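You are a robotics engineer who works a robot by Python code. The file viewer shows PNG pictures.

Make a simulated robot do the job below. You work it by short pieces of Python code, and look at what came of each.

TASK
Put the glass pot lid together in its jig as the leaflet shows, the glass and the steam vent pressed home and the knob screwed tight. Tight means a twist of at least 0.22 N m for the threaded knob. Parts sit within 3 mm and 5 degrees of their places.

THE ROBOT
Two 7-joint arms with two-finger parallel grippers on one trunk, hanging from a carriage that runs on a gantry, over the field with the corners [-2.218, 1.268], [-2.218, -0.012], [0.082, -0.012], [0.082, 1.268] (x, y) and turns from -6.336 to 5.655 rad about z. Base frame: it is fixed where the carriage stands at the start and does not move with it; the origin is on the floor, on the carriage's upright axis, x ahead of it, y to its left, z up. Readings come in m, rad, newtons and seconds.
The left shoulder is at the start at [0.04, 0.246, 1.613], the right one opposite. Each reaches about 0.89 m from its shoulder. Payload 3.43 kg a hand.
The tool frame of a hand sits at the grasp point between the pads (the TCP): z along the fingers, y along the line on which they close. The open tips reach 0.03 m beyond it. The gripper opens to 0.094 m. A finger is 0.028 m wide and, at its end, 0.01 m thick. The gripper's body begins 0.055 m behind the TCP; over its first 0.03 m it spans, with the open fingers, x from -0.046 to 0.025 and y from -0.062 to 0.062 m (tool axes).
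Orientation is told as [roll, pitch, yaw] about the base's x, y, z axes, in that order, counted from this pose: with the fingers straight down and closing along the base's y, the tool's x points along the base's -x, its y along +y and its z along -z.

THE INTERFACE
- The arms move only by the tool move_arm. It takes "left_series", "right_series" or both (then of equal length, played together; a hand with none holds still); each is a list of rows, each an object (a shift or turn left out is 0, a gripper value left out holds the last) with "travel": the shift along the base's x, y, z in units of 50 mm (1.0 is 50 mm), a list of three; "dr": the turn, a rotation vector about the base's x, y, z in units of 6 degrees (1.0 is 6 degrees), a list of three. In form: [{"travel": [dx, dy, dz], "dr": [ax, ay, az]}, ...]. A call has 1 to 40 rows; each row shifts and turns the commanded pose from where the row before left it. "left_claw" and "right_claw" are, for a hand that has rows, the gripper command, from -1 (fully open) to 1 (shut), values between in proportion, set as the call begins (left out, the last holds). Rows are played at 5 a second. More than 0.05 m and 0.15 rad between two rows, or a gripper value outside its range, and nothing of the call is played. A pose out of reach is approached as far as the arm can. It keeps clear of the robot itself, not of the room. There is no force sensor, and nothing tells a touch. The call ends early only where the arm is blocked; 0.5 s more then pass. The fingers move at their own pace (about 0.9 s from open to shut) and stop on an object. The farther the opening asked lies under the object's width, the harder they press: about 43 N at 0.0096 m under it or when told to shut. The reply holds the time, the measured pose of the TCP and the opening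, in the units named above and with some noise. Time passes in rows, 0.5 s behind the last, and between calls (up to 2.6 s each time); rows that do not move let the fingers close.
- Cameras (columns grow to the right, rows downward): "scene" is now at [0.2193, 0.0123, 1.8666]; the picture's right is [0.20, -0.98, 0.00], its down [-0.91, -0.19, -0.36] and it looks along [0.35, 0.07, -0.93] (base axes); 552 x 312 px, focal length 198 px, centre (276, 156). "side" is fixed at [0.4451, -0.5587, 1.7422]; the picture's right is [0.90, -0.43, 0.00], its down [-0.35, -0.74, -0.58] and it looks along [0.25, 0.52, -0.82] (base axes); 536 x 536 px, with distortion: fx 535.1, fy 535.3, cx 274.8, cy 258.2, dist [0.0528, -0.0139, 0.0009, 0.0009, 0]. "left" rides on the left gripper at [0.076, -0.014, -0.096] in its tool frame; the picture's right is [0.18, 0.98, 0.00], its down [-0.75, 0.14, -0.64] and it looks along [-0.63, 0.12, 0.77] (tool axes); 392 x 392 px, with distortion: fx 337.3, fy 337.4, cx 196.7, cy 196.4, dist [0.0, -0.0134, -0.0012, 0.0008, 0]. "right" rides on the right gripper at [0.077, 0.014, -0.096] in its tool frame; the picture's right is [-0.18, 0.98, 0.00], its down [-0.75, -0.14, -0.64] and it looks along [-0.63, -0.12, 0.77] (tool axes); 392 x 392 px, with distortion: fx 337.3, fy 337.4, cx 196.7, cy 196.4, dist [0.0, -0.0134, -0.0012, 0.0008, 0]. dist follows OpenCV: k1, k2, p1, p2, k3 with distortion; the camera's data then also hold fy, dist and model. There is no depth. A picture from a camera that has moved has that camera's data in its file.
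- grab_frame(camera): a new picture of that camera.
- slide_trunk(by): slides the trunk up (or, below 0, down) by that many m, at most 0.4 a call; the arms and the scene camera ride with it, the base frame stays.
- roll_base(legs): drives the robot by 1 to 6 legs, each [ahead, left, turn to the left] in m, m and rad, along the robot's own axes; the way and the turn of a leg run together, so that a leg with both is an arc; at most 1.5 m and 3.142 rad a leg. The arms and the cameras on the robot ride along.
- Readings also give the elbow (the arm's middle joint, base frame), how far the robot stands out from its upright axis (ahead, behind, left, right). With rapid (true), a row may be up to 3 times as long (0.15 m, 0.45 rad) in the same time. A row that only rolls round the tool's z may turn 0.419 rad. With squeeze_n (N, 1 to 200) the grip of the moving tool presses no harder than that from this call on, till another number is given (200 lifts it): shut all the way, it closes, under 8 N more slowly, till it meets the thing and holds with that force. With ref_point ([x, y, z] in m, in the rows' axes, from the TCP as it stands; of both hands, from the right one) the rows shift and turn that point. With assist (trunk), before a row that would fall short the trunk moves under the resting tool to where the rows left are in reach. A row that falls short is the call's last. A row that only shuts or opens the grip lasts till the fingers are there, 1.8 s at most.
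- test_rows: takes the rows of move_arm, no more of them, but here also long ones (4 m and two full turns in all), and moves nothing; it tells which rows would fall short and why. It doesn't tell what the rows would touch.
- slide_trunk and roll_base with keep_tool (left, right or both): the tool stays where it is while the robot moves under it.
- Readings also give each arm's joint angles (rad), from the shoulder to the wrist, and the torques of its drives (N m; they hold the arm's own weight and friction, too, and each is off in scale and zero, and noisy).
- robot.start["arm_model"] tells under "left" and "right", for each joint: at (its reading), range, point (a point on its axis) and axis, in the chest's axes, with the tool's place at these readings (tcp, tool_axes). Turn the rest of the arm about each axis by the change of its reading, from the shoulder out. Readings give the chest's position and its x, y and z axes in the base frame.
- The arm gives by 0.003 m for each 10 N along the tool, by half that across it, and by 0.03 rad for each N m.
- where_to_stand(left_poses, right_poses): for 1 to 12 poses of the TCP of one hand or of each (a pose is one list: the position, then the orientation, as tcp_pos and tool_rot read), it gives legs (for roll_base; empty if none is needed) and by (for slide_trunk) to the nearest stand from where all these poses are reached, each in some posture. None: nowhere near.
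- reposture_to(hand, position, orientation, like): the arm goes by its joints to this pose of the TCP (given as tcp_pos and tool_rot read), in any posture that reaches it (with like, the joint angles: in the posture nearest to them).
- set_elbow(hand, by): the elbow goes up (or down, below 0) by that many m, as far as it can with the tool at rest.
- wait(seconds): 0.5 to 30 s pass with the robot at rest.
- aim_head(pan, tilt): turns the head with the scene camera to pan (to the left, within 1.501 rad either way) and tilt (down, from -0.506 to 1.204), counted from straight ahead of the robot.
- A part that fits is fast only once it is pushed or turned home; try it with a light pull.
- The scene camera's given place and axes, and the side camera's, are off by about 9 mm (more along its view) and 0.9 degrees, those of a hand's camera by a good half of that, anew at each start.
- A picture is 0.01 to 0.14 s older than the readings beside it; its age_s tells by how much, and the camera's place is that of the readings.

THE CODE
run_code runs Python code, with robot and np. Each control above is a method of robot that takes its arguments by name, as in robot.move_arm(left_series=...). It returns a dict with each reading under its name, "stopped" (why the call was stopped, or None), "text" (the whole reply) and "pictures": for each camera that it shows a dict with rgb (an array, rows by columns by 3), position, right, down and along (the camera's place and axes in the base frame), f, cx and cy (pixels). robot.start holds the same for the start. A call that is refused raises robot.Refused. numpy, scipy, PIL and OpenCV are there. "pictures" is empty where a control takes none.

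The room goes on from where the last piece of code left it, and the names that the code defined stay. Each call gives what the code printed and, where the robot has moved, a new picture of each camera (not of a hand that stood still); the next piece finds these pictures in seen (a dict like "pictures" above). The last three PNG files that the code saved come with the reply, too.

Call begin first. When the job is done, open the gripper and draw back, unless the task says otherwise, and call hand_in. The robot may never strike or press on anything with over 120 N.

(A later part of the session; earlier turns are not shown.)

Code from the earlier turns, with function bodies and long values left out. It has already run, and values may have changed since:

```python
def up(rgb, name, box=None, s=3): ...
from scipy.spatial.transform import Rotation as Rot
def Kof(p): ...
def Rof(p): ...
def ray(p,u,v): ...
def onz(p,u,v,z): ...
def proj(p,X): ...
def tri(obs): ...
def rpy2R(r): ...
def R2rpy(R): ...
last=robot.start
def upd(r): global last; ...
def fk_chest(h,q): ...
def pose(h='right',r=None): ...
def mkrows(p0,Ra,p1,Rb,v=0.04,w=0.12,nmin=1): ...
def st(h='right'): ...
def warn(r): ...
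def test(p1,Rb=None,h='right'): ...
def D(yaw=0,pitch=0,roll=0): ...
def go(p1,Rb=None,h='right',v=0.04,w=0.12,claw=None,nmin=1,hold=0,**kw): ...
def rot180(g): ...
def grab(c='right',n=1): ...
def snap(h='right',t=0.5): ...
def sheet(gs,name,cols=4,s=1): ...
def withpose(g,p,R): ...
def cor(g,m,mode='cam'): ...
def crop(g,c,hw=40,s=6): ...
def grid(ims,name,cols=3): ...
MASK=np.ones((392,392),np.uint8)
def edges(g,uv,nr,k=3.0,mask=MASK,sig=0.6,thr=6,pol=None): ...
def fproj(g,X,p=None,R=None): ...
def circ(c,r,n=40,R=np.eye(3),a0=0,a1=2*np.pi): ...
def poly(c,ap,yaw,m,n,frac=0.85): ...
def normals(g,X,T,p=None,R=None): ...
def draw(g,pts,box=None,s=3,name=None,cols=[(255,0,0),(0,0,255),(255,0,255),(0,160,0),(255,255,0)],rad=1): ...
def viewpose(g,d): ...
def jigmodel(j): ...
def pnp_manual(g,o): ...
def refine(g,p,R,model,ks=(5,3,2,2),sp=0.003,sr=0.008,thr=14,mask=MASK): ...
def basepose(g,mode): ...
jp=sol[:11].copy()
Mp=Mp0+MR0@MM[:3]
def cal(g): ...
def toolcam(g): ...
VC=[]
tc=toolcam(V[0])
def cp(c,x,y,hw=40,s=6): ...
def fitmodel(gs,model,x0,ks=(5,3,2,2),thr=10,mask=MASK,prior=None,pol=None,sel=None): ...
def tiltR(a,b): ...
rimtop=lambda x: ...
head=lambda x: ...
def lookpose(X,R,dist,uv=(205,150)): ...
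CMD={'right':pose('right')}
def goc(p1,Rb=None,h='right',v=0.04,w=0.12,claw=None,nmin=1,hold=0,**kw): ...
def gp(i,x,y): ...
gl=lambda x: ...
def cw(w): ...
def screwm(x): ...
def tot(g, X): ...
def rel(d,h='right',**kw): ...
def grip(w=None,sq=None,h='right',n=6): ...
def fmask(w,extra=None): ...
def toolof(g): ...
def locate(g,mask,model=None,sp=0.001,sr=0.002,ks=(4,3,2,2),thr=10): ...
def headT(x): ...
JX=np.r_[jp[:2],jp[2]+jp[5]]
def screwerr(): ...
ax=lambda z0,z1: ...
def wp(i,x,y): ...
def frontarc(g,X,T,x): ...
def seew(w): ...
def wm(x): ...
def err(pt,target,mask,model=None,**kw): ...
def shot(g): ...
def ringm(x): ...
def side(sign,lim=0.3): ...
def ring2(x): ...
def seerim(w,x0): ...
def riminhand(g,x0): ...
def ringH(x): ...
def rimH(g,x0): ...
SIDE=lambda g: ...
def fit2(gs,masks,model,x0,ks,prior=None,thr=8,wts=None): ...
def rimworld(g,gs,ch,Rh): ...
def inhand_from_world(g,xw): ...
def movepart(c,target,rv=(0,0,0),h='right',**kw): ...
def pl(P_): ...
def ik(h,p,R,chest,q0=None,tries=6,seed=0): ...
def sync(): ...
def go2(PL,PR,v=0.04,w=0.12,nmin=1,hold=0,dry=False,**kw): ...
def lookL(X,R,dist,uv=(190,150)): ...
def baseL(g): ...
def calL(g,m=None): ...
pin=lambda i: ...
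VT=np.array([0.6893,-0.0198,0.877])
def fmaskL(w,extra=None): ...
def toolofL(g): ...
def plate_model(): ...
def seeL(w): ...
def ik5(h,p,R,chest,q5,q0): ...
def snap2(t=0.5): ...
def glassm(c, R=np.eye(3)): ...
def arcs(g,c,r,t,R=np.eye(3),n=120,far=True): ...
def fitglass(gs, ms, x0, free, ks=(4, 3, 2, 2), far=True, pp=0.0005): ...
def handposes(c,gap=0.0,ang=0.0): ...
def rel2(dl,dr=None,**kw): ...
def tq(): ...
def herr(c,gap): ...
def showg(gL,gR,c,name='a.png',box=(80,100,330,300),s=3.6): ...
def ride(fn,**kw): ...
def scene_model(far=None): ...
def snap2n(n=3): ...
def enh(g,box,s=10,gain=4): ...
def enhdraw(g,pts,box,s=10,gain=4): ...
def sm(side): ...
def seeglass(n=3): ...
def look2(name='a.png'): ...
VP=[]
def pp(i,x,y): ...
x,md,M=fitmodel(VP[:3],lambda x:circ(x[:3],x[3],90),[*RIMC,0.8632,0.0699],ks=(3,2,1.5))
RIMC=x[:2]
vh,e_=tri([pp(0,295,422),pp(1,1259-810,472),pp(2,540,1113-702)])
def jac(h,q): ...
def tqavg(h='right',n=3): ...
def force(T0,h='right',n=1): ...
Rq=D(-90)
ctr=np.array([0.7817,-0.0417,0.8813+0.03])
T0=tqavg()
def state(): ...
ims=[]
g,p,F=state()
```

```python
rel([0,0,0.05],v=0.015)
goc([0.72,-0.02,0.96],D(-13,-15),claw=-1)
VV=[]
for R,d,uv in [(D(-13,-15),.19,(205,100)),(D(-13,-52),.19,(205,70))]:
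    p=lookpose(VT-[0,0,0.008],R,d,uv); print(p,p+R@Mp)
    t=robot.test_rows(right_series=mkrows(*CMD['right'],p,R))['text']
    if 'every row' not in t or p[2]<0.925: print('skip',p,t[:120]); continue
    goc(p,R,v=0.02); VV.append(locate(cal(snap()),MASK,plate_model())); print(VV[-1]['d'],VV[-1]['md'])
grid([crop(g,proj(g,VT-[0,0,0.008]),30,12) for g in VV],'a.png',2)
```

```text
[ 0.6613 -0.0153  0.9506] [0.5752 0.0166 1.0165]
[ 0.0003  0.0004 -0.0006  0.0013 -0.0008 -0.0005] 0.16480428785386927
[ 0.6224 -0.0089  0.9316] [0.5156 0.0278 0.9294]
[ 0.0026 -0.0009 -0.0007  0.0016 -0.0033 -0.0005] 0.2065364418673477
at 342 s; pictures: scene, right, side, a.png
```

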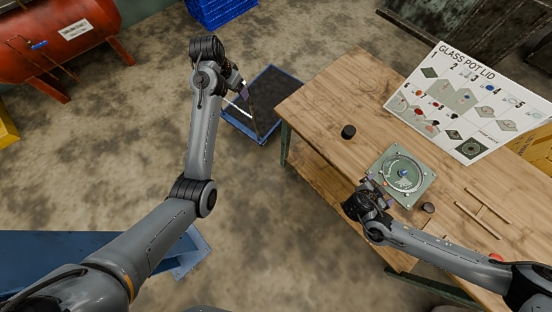

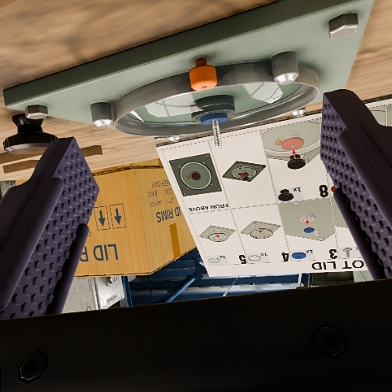

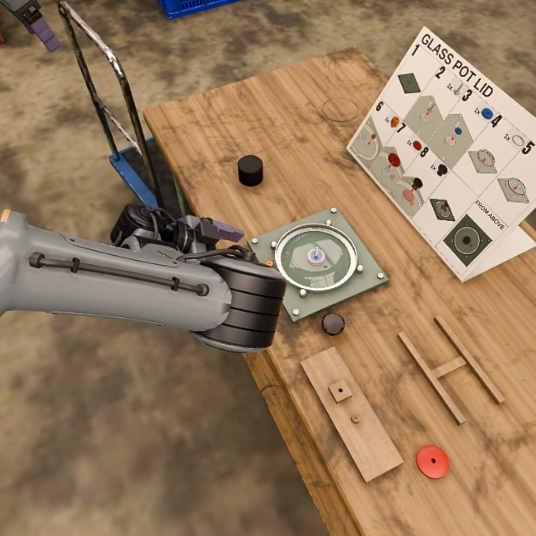

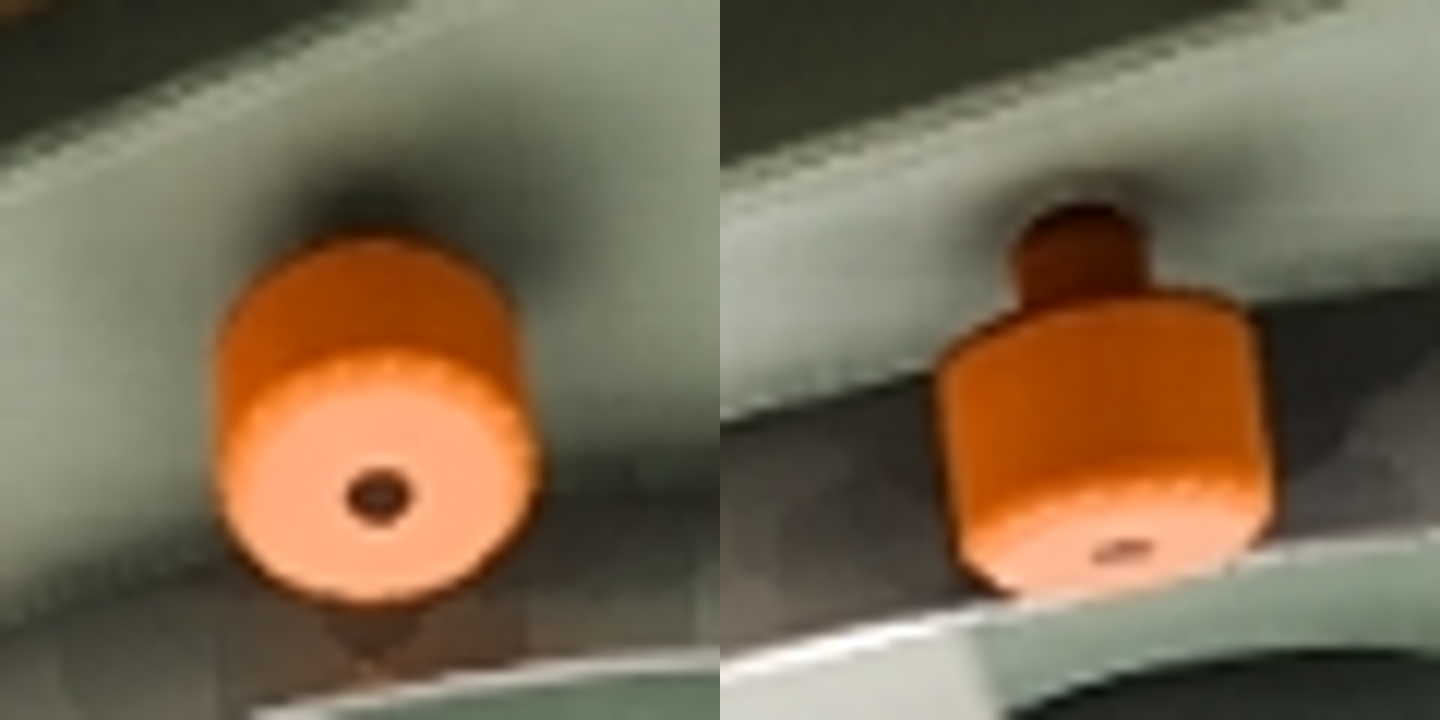

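```python
def ventm(x):
    a=circ(x[:3],0.0012,12); return a
cs=[proj(g,VT-[0,0,0.008]) for g in VV]
print(tri([(VV[0],*cp(cs[0],379,496,30,12)),(VV[1],*cp(cs[1],403,549,30,12)),(VC[4],*cp((139,174),241,251)),(VC[10],*cp((108,35),243,234))]))
def darkdot(g,uv,r=6):
    a=np.asarray(g['rgb'],float)[...,0]; u,v=int(round(uv[0])),int(round(uv[1]))
    for it in range(3):
        yy,xx=np.mgrid[v-r:v+r+1,u-r:u+r+1]; b=a[yy,xx]; m=np.hypot(xx-u,yy-v)<=r; hi=np.percentile(b[m],80); w=np.clip(hi-b-0.25*(hi-b[m].min()),0,None)*m
        uu,vv=(w*xx).sum()/w.sum(),(w*yy).sum()/w.sum(); u,v=int(round(uu)),int(round(vv))
    return uu,vv
Rv=D(-13); vT=np.array([-0.004,-0.0005,0.0222])
goc([0.67,-0.015,0.96],D(-13,-20),v=0.02)
goc(VT-Rv@vT+[0,0,0.035],Rv,claw=cw(0.028),v=0.02); st()
def seev(w):
    g=locate(cal(snap()),fmask(w),plate_model()); uv=darkdot(g,proj(g,VT)); X=onz(g,*uv,VT[2]); t=tot(g,X)
    print('vent',X,'in tool',(t*1e3).round(2),g['d']); return g,X,t,uv
g,X,t,uv=seev(0.028)
rel(Rv@(t-vT)+[0,0,0.011],v=0.008)
g,X,t,uv=seev(0.028)
draw(g,[np.array(uv)],(120,70,300,210),6,'a.png')
```

```text
(array([ 0.6893, -0.0197,  0.877 ]), [array([ 0.4, -0.2]), array([-0.5,  0.2]), array([0.1, 0.2]), array([ 0.1, -0.4])])
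right t 345.1 p [ 0.6842 -0.017   0.9348] rpy [ -0.2   0.  -12.9] w 0.0278 q [0.187, 0.079, 0.176, 1.574, 0.202, -1.778, 0.464] elb [0.3534, -0.1575, 1.0823] chest [0.0824, -0.0071, 1.4072]
vent [ 0.6896 -0.0196  0.877 ] in tool [-6.45 -1.22 56.45] [ 0.0002  0.0009 -0.0003 -0.001   0.0003 -0.0014]
vent [ 0.6894 -0.0197  0.877 ] in tool [-3.76 -0.88 33.38] [-0.0006  0.      0.0001  0.0026 -0.0014  0.0003]
at 347 s; pictures: scene, right, side, a.png
```

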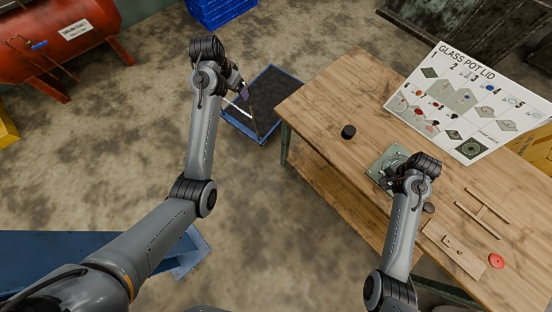

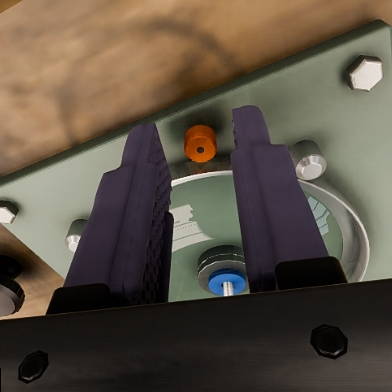

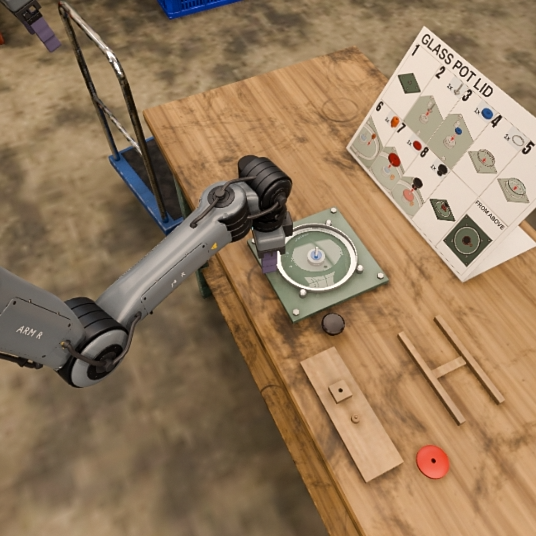

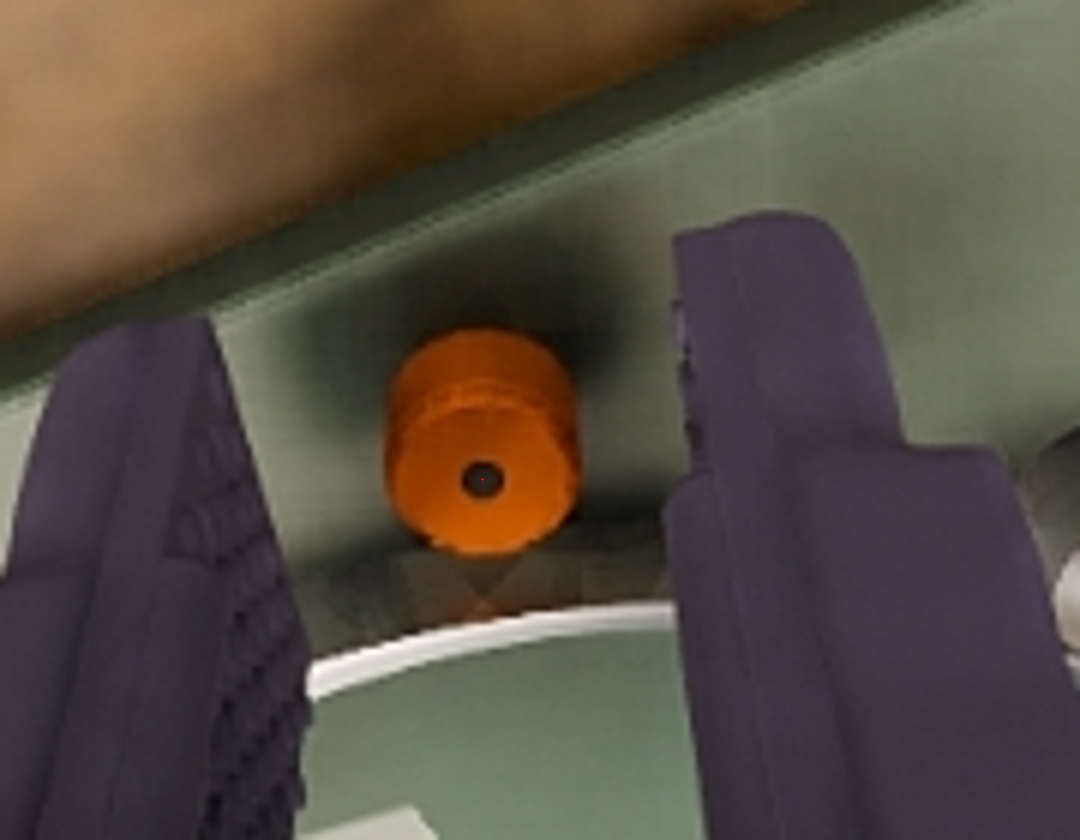

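```python
rel(Rv@(t-vT),v=0.003,claw=cw(0.021)); g,X,t,uv=seev(0.021)
for k in range(3):
    if abs(t[1]-vT[1])<0.0004 and abs(t[2]-vT[2])<0.001: break
    rel(0.8*Rv@((t-vT)*[0,1,1]),v=0.001); g,X,t,uv=seev(0.021)
t0=t.copy(); ga=g
grip(None,6,n=10); gb=cal(snap())
grip(None,25,n=4)
rel([0,0,0.012],v=0.004); rel([0,0,0.035],v=0.012)
gc=cal(snap()); uvc=darkdot(gc,uv); o,r_=ray(tc,*uvc); vtop=o+r_*(t0[2]-o[2])/r_[2]; print('top in hand',vtop,t0)
grid([draw(g_,[],(165,130,235,200),8) for g_ in (ga,gb,gc)],'a.png',3)
```

```text
vent [ 0.6893 -0.0195  0.877 ] in tool [-4.04 -0.44 21.69] [-0.0001  0.0009  0.0002  0.0029 -0.0006 -0.0002]
width 0.0133
width 0.0128
top in hand [-0.0038 -0.0005  0.0217] [-0.004  -0.0004  0.0217]
at 356 s; pictures: scene, right, side, a.png
```

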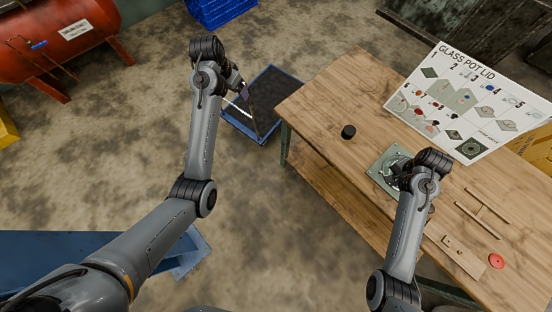

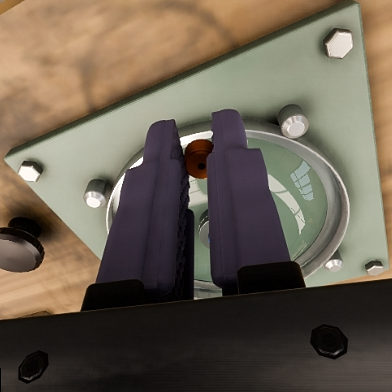

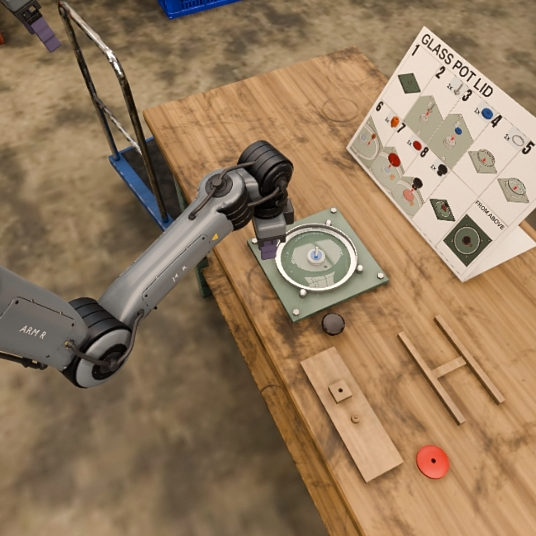

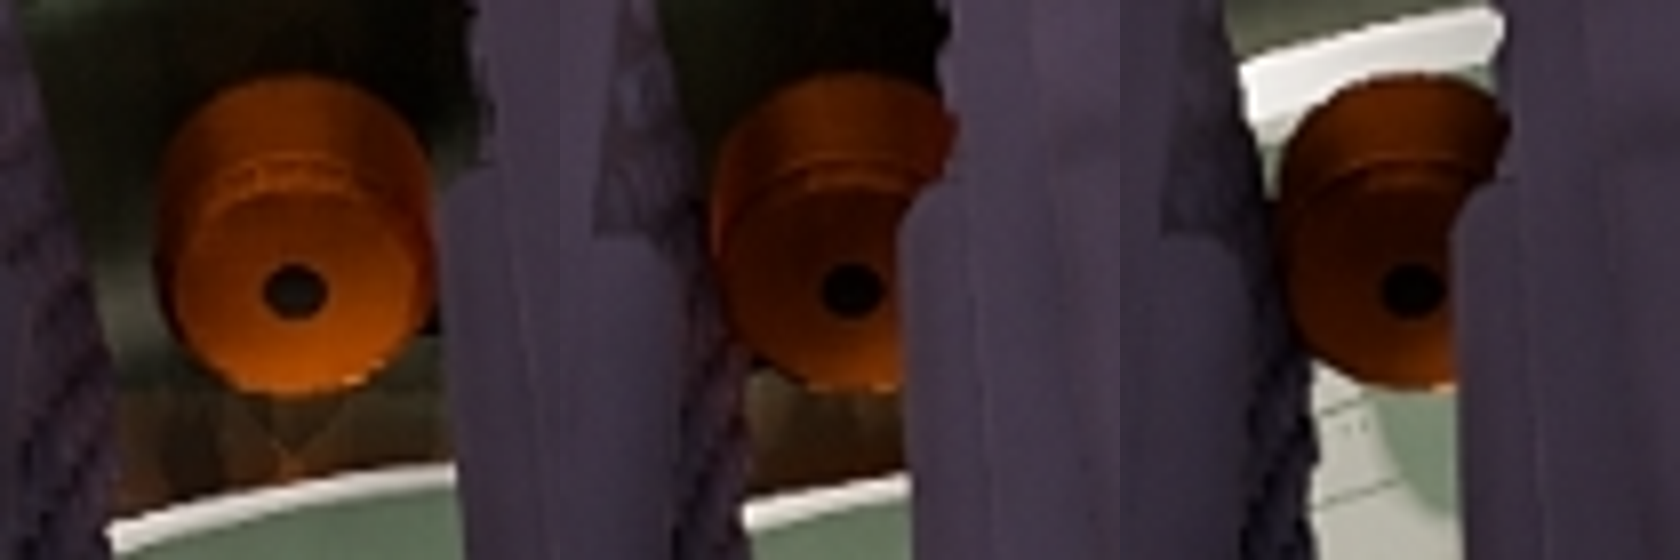

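```python
vS=np.array([-0.0039,-0.0005,0.0377]); VH=np.array([0.7820,-0.0783,0.8815]); Rv=D(-90)
goc([0.72,-0.04,0.965],D(-45),v=0.02)
goc(VH-Rv@vS+[0,0,0.04],Rv,v=0.02)
mV=fmask(0.014,[np.vstack([circ([vS[0],vS[1],0.0217],0.0075,16)[0],circ([vS[0],vS[1],0.0317],0.0075,16)[0]])])
def full_model():
    X,T=jigmodel(jp); a=circ([*RIMC,0.8633],0.0697,96); return np.vstack([X[:128],a[0]]),np.vstack([T[:128],a[1]])
HV=[]
for hgt in (0.04,0.022):
    goc(VH-Rv@vS+[0,0,hgt],Rv,v=0.01)
    g,e=err(vS,VH,mV,full_model()); HV.append(g)
grid([draw(g,[fproj(g,circ(VH,0.0032,12)[0]),fproj(g,full_model()[0])],(150,60,250,180),8) for g in HV],'a.png',2)
```

```text
err mm [-1.01  1.94 38.35] rpy [  0.01  -0.05 -89.8 ] fit 0.13 73 read-cmd [-0.8  1.9 -1.3] vis-cmd [-1.   2.  -1.7] tq [17.72, 6.98, 0.77, 9.22]
err mm [-2.41  1.9  21.12] rpy [ -0.    -0.28 -89.76] fit 0.14 64 read-cmd [-2.5  2.3 -0.1] vis-cmd [-2.4  2.1 -0.9] tq [17.8, 7.04, 0.8, 9.35]
at 361 s; pictures: scene, right, side, a.png
```

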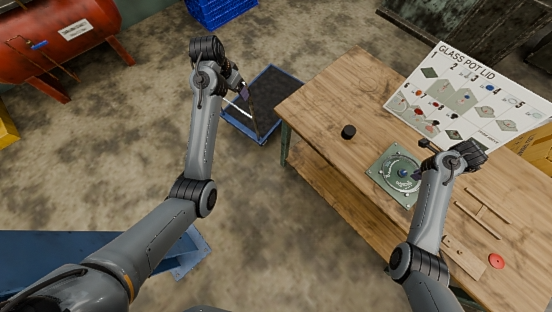

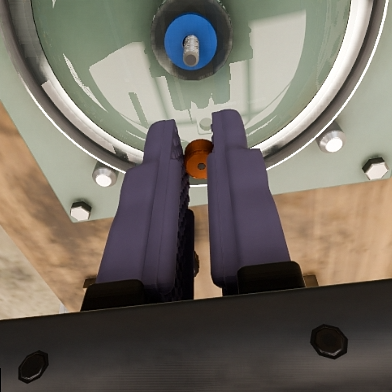

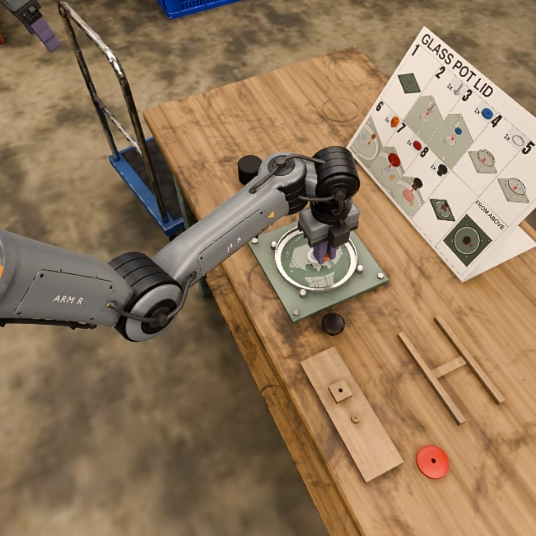

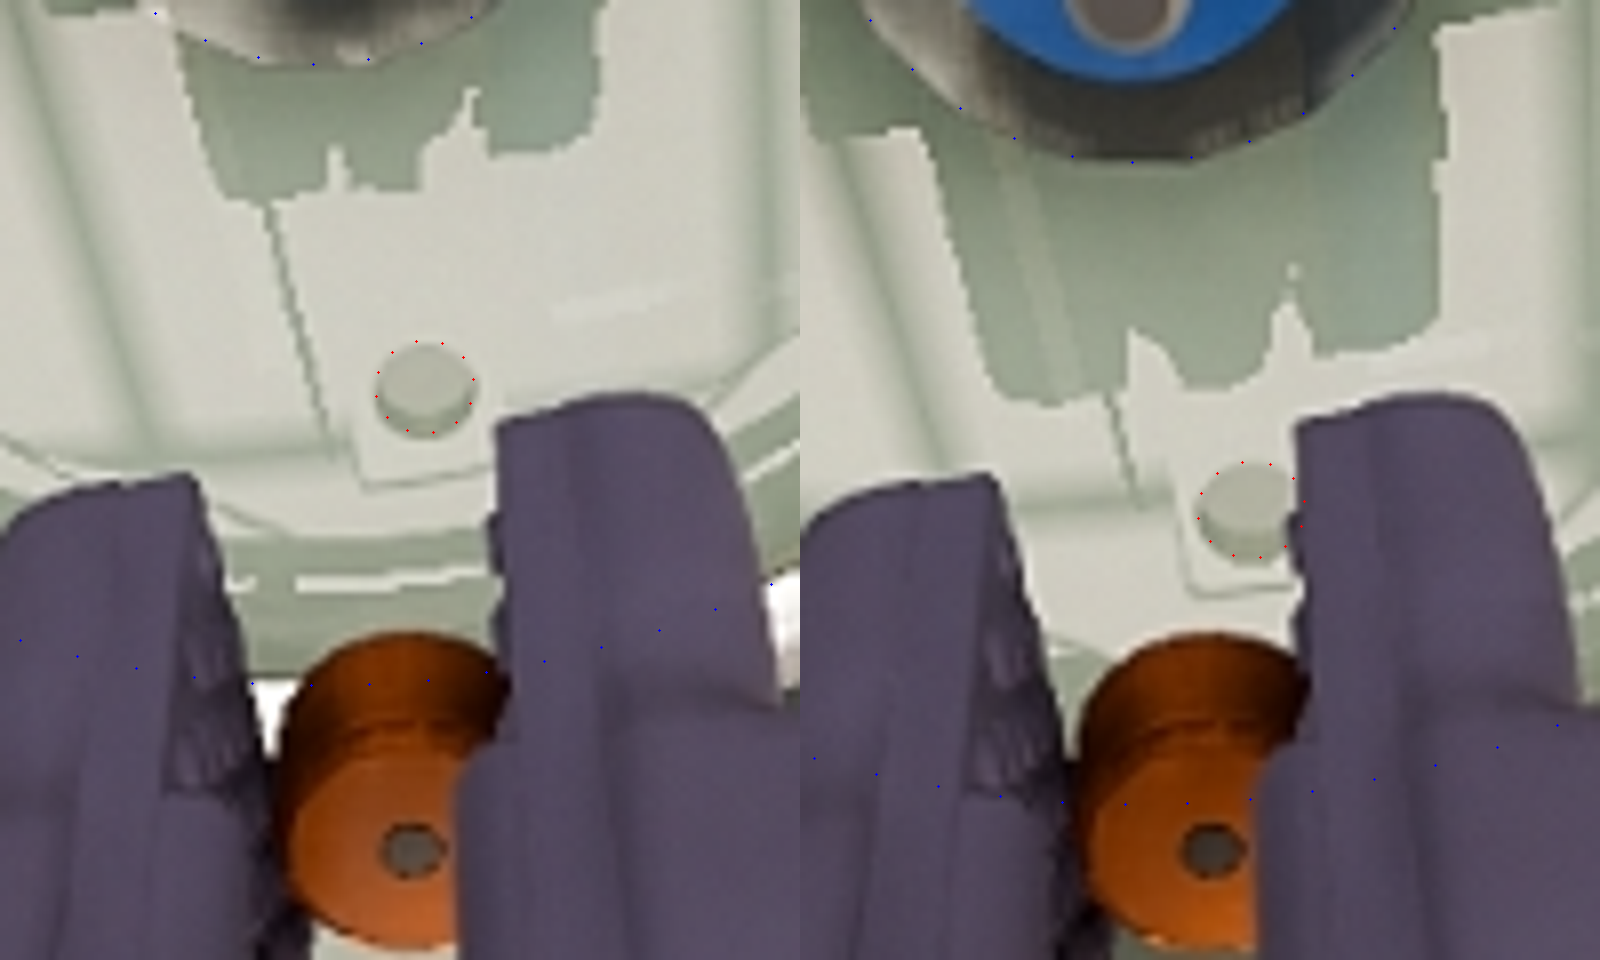

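```python
x,md,M=fitmodel(HV,lambda x:circ([x[0],x[1],0.8817],x[2],32),[VH[0],VH[1],0.0033],ks=(2,1.5),mask=fmask(0.0175),thr=5); print(x,md)
VH=np.array([x[0],x[1],0.8817]); e=toolof(g)[0]+toolof(g)[1]@vS-VH
rel([-e[0],-e[1],0.006-e[2]],v=0.004); g,e=err(vS,VH,mV,full_model())
ims=[draw(g,[fproj(g,circ(VH,0.0033,12)[0])],(165,110,235,190),8)]
rel([-e[0],-e[1],0.0015-e[2]],v=0.002); g,e=err(vS,VH,mV,full_model())
T0=tqavg()
for k in range(4):
    if np.hypot(e[0],e[1])<0.0004: break
    rel([-0.7*e[0],-0.7*e[1],0.5*(0.0015-e[2])],v=0.002); g,e=err(vS,VH,mV,full_model())
ims.append(draw(g,[fproj(g,circ(VH,0.0033,12)[0]),fproj(tc,circ(vS,0.0029,12)[0])],(165,110,235,190),8)); grid(ims,'a.png',2)
```

```text
[ 0.782  -0.0785  0.0034] 0.08834251926923446
err mm [ 1.13 -0.42  5.29] rpy [ -0.18   0.06 -89.91] fit 0.1 59 read-cmd [-2.   1.2  0.1] vis-cmd [-1.2  1.4 -1.6] tq [17.82, 7.09, 0.44, 9.18]
err mm [-0.62 -0.61  1.96] rpy [ -0.08   0.04 -89.9 ] fit 0.11 61 read-cmd [-2.4  1.9 -0.5] vis-cmd [-1.9  0.9 -1.1] tq [18.01, 6.71, 0.85, 9.39]
err mm [-0.57 -0.53  2.  ] rpy [ -0.12   0.02 -89.9 ] fit 0.12 59 read-cmd [-2.8  1.5 -0.3] vis-cmd [-2.2  0.5 -0.9] tq [17.93, 6.73, 0.2, 8.98]
err mm [-0.03  0.36  1.03] rpy [  0.02  -0.   -89.85] fit 0.12 57 read-cmd [-2.4  1.1 -0.1] vis-cmd [-2.2  1.1 -1.6] tq [17.52, 6.16, 0.2, 9.39]
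at 368 s; pictures: scene, right, side, a.png
```

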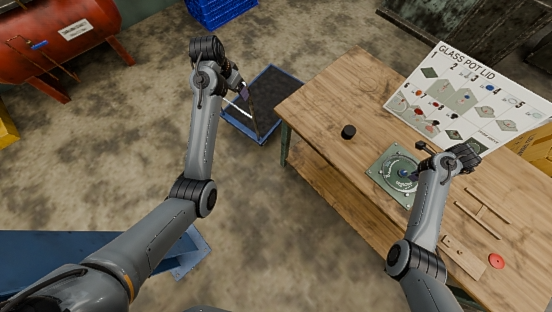

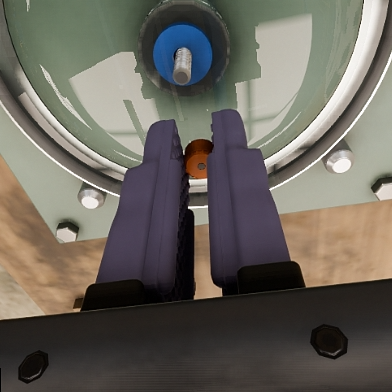

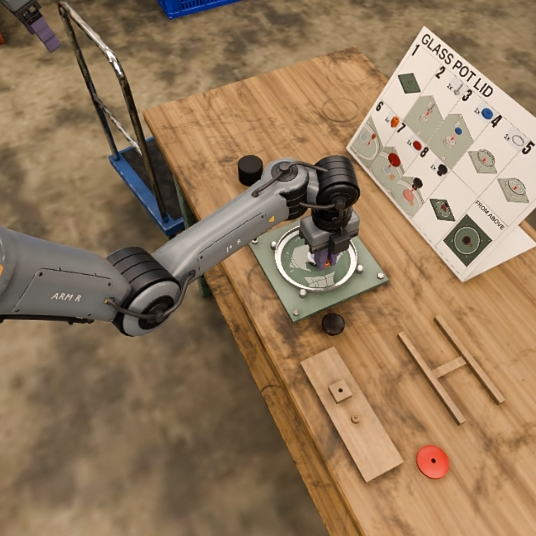

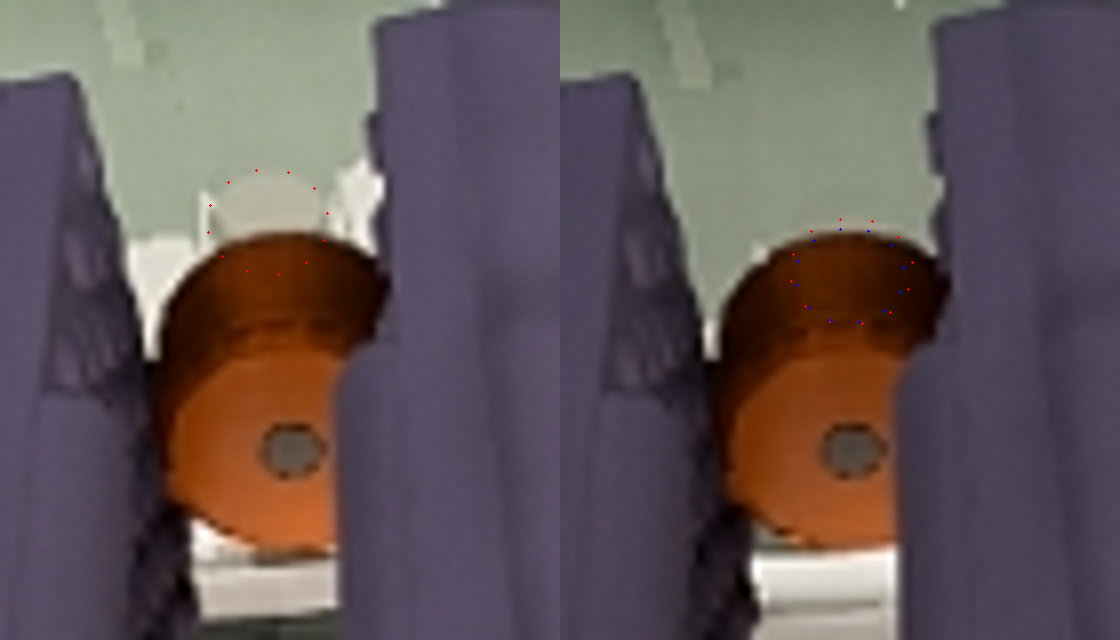

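```python
ims=[]
def vstate():
    g,e=err(vS,VH,mV,full_model()); F,dT=force(T0); uv=darkdot(g,uvc); print('    F',F.round(1),'dot shift',(np.array(uv)-uvc).round(2)); ims.append(draw(g,[],(165,110,235,190),6)); return g,e,F
rel([0,-0.0002,-0.0022],v=0.0006); g,e,F=vstate()
if F[2]>-3:
    rel([-0.5*e[0],-0.5*e[1],-0.0022],v=0.0006); g,e,F=vstate()
grid(ims,'a.png',2)
```

```text
err mm [-0.24  0.07 -0.97] rpy [ -0.01  -0.01 -89.84] fit 0.11 62 read-cmd [-2.2  0.8 -0.1] vis-cmd [-2.3  1.  -1.4] tq [17.81, 6.09, 0.42, 9.09]
    F [ 0.2  0.1 -0.1] dot shift [ 0.34 -0.02]
err mm [-0.26 -0.3  -2.81] rpy [ -0.04   0.11 -89.91] fit 0.12 60 read-cmd [-2.8  0.4  0.4] vis-cmd [-2.5  0.6 -1. ] tq [17.93, 6.5, 0.63, 9.48]
    F [-0.3 -0.1  0.8] dot shift [ 2.66 -0.26]
at 372 s; pictures: scene, right, side, a.png
```

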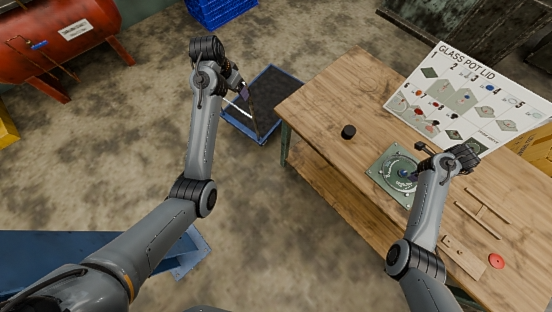

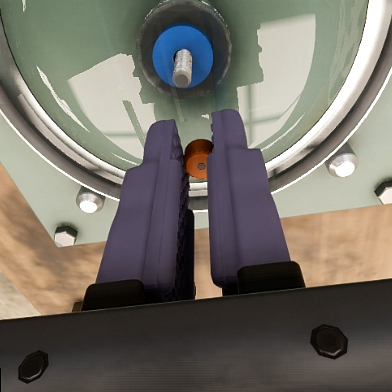

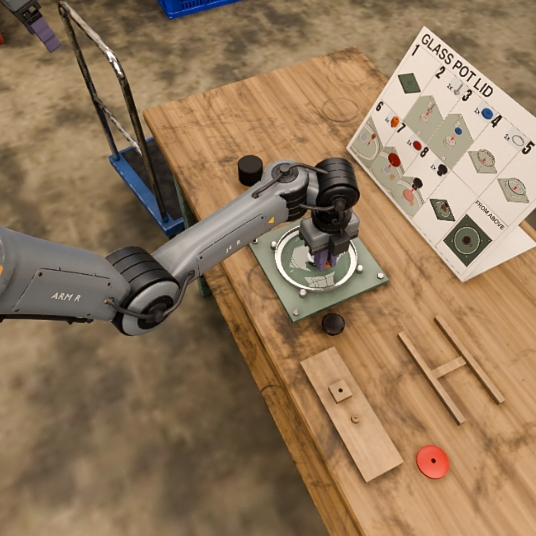

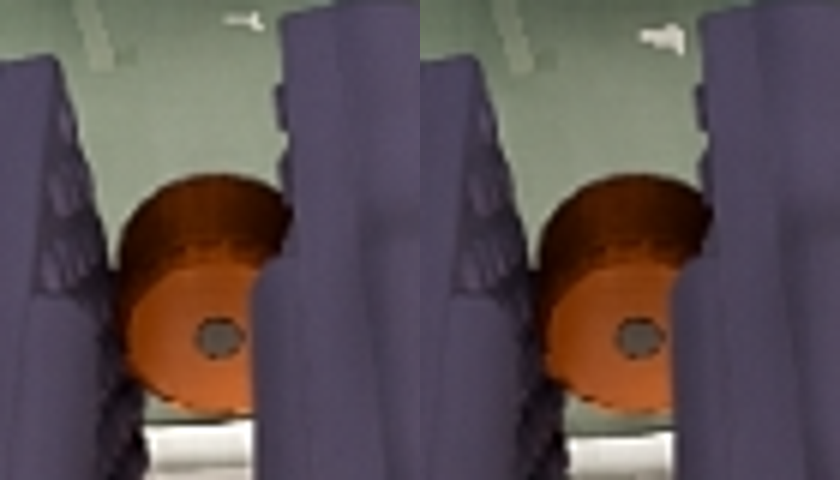

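```python
ims=[]
rel([0.0002,0.0002,-0.003],v=0.0006,squeeze_n=200); g,e,F=vstate()
for k in range(3):
    rel([-0.0003*k,0,-0.0025],v=0.0006); g,e,F=vstate()
grid(ims,'a.png',4)
```

```text
err mm [ 0.2  -1.05 -6.1 ] rpy [ -0.06   0.15 -89.93] fit 0.09 58 read-cmd [-0.7  1.3 -1.1] vis-cmd [-2.2 -0.4 -1.3] tq [17.43, 6.7, -0.13, 9.44]
    F [ 1.1  0.  -0.4] dot shift [ 3.49 -0.34]
err mm [ 0.17 -0.9  -7.39] rpy [  0.05   0.27 -89.85] fit 0.12 60 read-cmd [-2.   0.9 -0.4] vis-cmd [-2.3 -0.3 -0.1] tq [16.92, 5.57, 0.35, 8.31]
    F [ 1.3  0.7 -3. ] dot shift [ 3.4  -0.44]
err mm [ 0.24 -0.7  -7.3 ] rpy [  0.24   0.18 -89.77] fit 0.1 56 read-cmd [-1.6  0.9  2.1] vis-cmd [-2.1 -0.1  2.5] tq [15.0, 5.66, -0.08, 7.09]
    F [ 0.8  0.3 -6.8] dot shift [ 3.17 -0.34]
err mm [-0.   -0.88 -8.04] rpy [  0.12   0.21 -89.88] fit 0.16 60 read-cmd [-0.4  0.6  5.8] vis-cmd [-1.6 -0.3  4.3] tq [13.24, 4.56, 0.12, 5.39]
    F [  4.8   0.5 -14.1] dot shift [3.06 0.63]
at 381 s; pictures: scene, right, side, a.png
```

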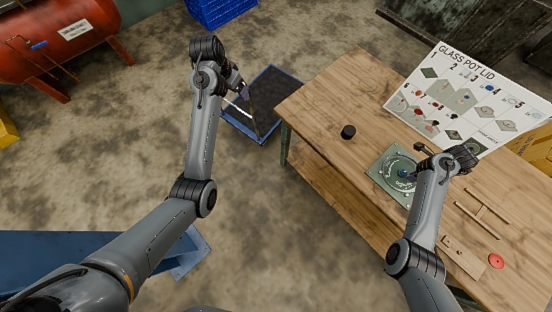

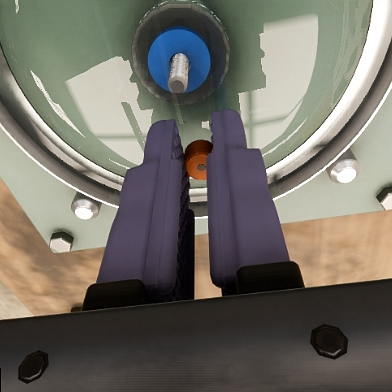

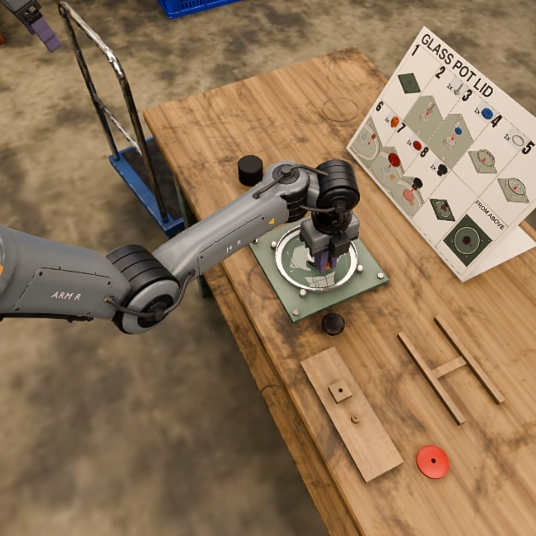

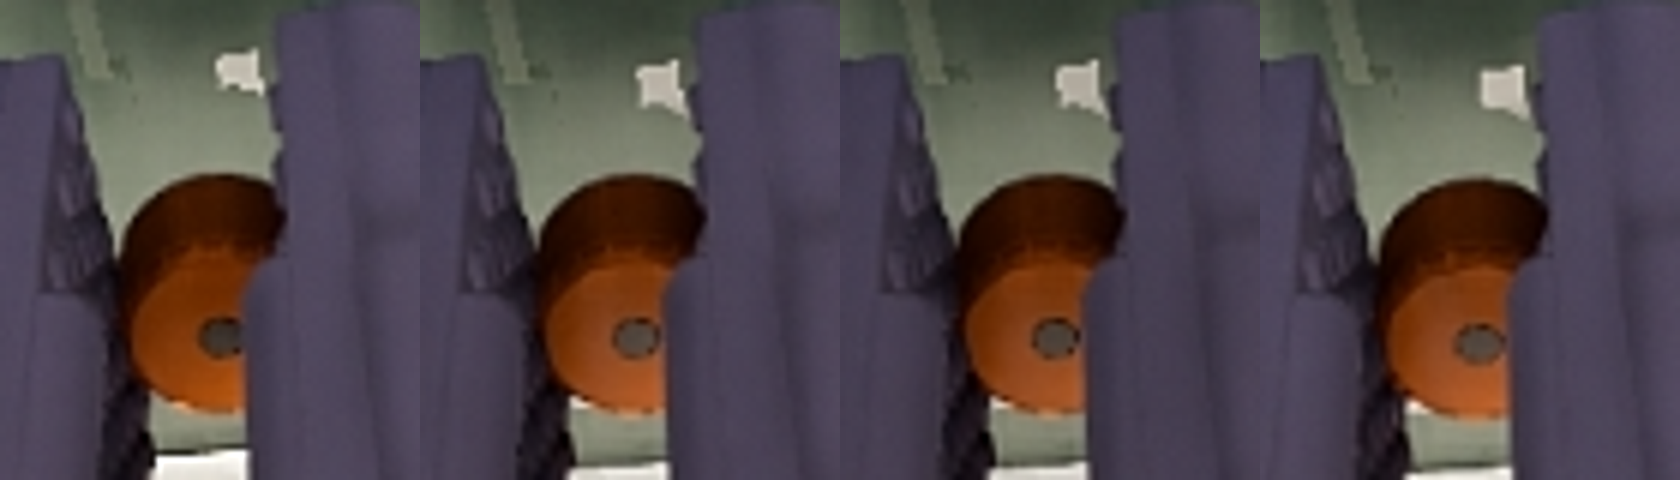

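```python
def rimstate(g,mask):
    x,md,M=fitmodel([g],lambda x:circ([RIMC[0],RIMC[1]+x[1],0.8633+x[0]],0.0697,160,tiltR(x[0]/-0.08,0)),[0,0],ks=(4,3,2),mask=mask,prior=[1,0.0001]); return x
ims=[]
def pstate():
    g=locate(cal(snap()),mV,plate_model()); p,R=toolof(g); F,dT=force(T0,n=2)
    print('stem',((p+R@vS-VH)*1e3).round(2),'F',F.round(1),'rim centre lift mm',(rimstate(g,mV)*1e3).round(2))
    ims.append(draw(g,[fproj(g,circ([*RIMC,0.8633],0.0697,96)[0]),fproj(g,plate_model()[0])],(30,90,370,260),4)); return g
rel([0.0006,0,0.0055],v=0.001); g=pstate()
rel([0,0,0.0028],v=0.0006); g=pstate()
grid(ims,'a.png',1)
```

```text
stem [-0.06  0.31 -7.57] F [ 0.3  1.1 -2.4] rim centre lift mm [0.13 0.75]
stem [-0.59 -0.53 -4.53] F [ 0.1 -0.2 -0.1] rim centre lift mm [ 0.19 -0.03]
at 387 s; pictures: scene, side, a.png
```

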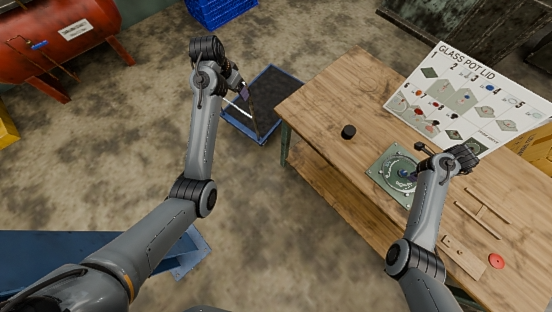

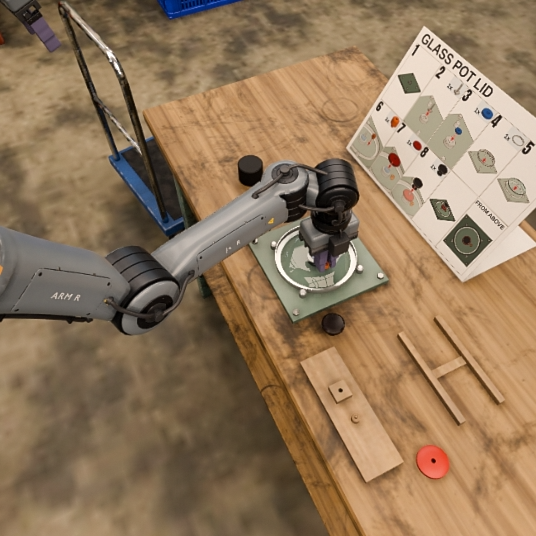

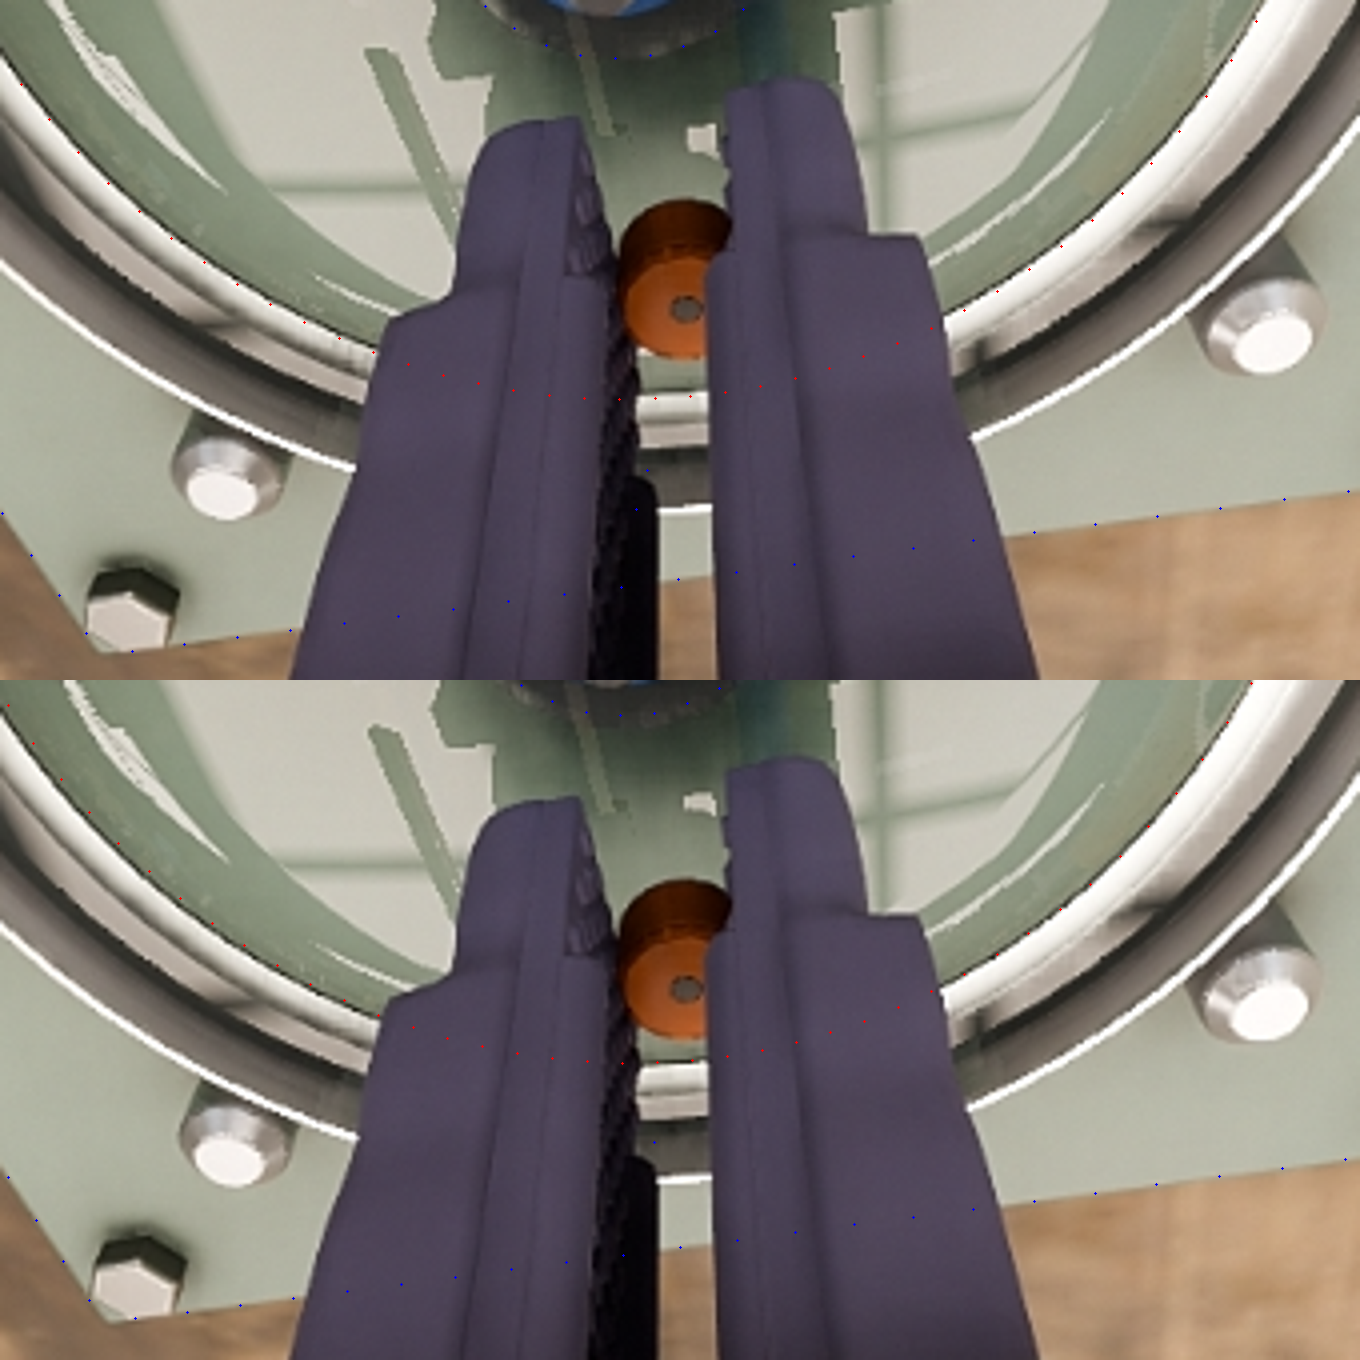

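```python
rel([0.0004,0.0004,-0.0025],v=0.0006)
grip(0.024)
rel([0,0,0.022],v=0.005)
g=locate(cal(snap()),fmask(0.024),plate_model()); p,R=toolof(g)
uv=darkdot(g,proj(g,[VH[0],VH[1],0.8905]),5); o,r_=ray(g,*uv); Xv=o+r_*(VH[1]-o[1])/r_[1]; print('vent top if on axis',Xv)
ims=[draw(g,[np.array(uv)],(160,90,240,170),6)]
grip(None,200)
top=np.array([VH[0],VH[1],0.8905]); tipT=np.array([0.002,-0.0004,0.030])
mC=fmask(0.002)
def tstate():
    g=locate(cal(snap()),mC,plate_model()); p,R=toolof(g); F,dT=force(T0); e=p+R@tipT-top
    print('tip-top',(e*1e3).round(2),'F',F.round(1)); ims.append(draw(g,[],(160,90,240,170),6)); return g,e,F
g,e,F=tstate()
rel([-e[0],-e[1],0.002-e[2]],v=0.003); T0=tqavg(); g,e,F=tstate()
for k in range(5):
    rel([-0.3*e[0]-0.0003*k,-0.3*e[1],-0.003],v=0.001); g,e,F=tstate()
    if F[2]<-28: break
grid(ims,'a.png',4)
```

```text
width 0.0245
vent top if on axis [ 0.7819 -0.0785  0.8904]
width 0.0
tip-top [ 0.52  6.97 14.44] F [-0.2 -1.   0.1]
tip-top [0.21 0.41 1.93] F [-0.5 -0.4 -0. ]
tip-top [-0.33 -1.04  0.54] F [ 2.3  0.1 -5.4]
tip-top [-0.21 -0.92  0.2 ] F [  5.2  -0.1 -12.6]
tip-top [0.36 0.49 0.58] F [  7.4   1.8 -19.9]
tip-top [ 1.13 -1.34  0.13] F [  7.5   2.6 -26.9]
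tip-top [ 1.09 -1.11  0.2 ] F [  7.1   3.  -31.1]
at 408 s; pictures: scene, right, side, a.png
```

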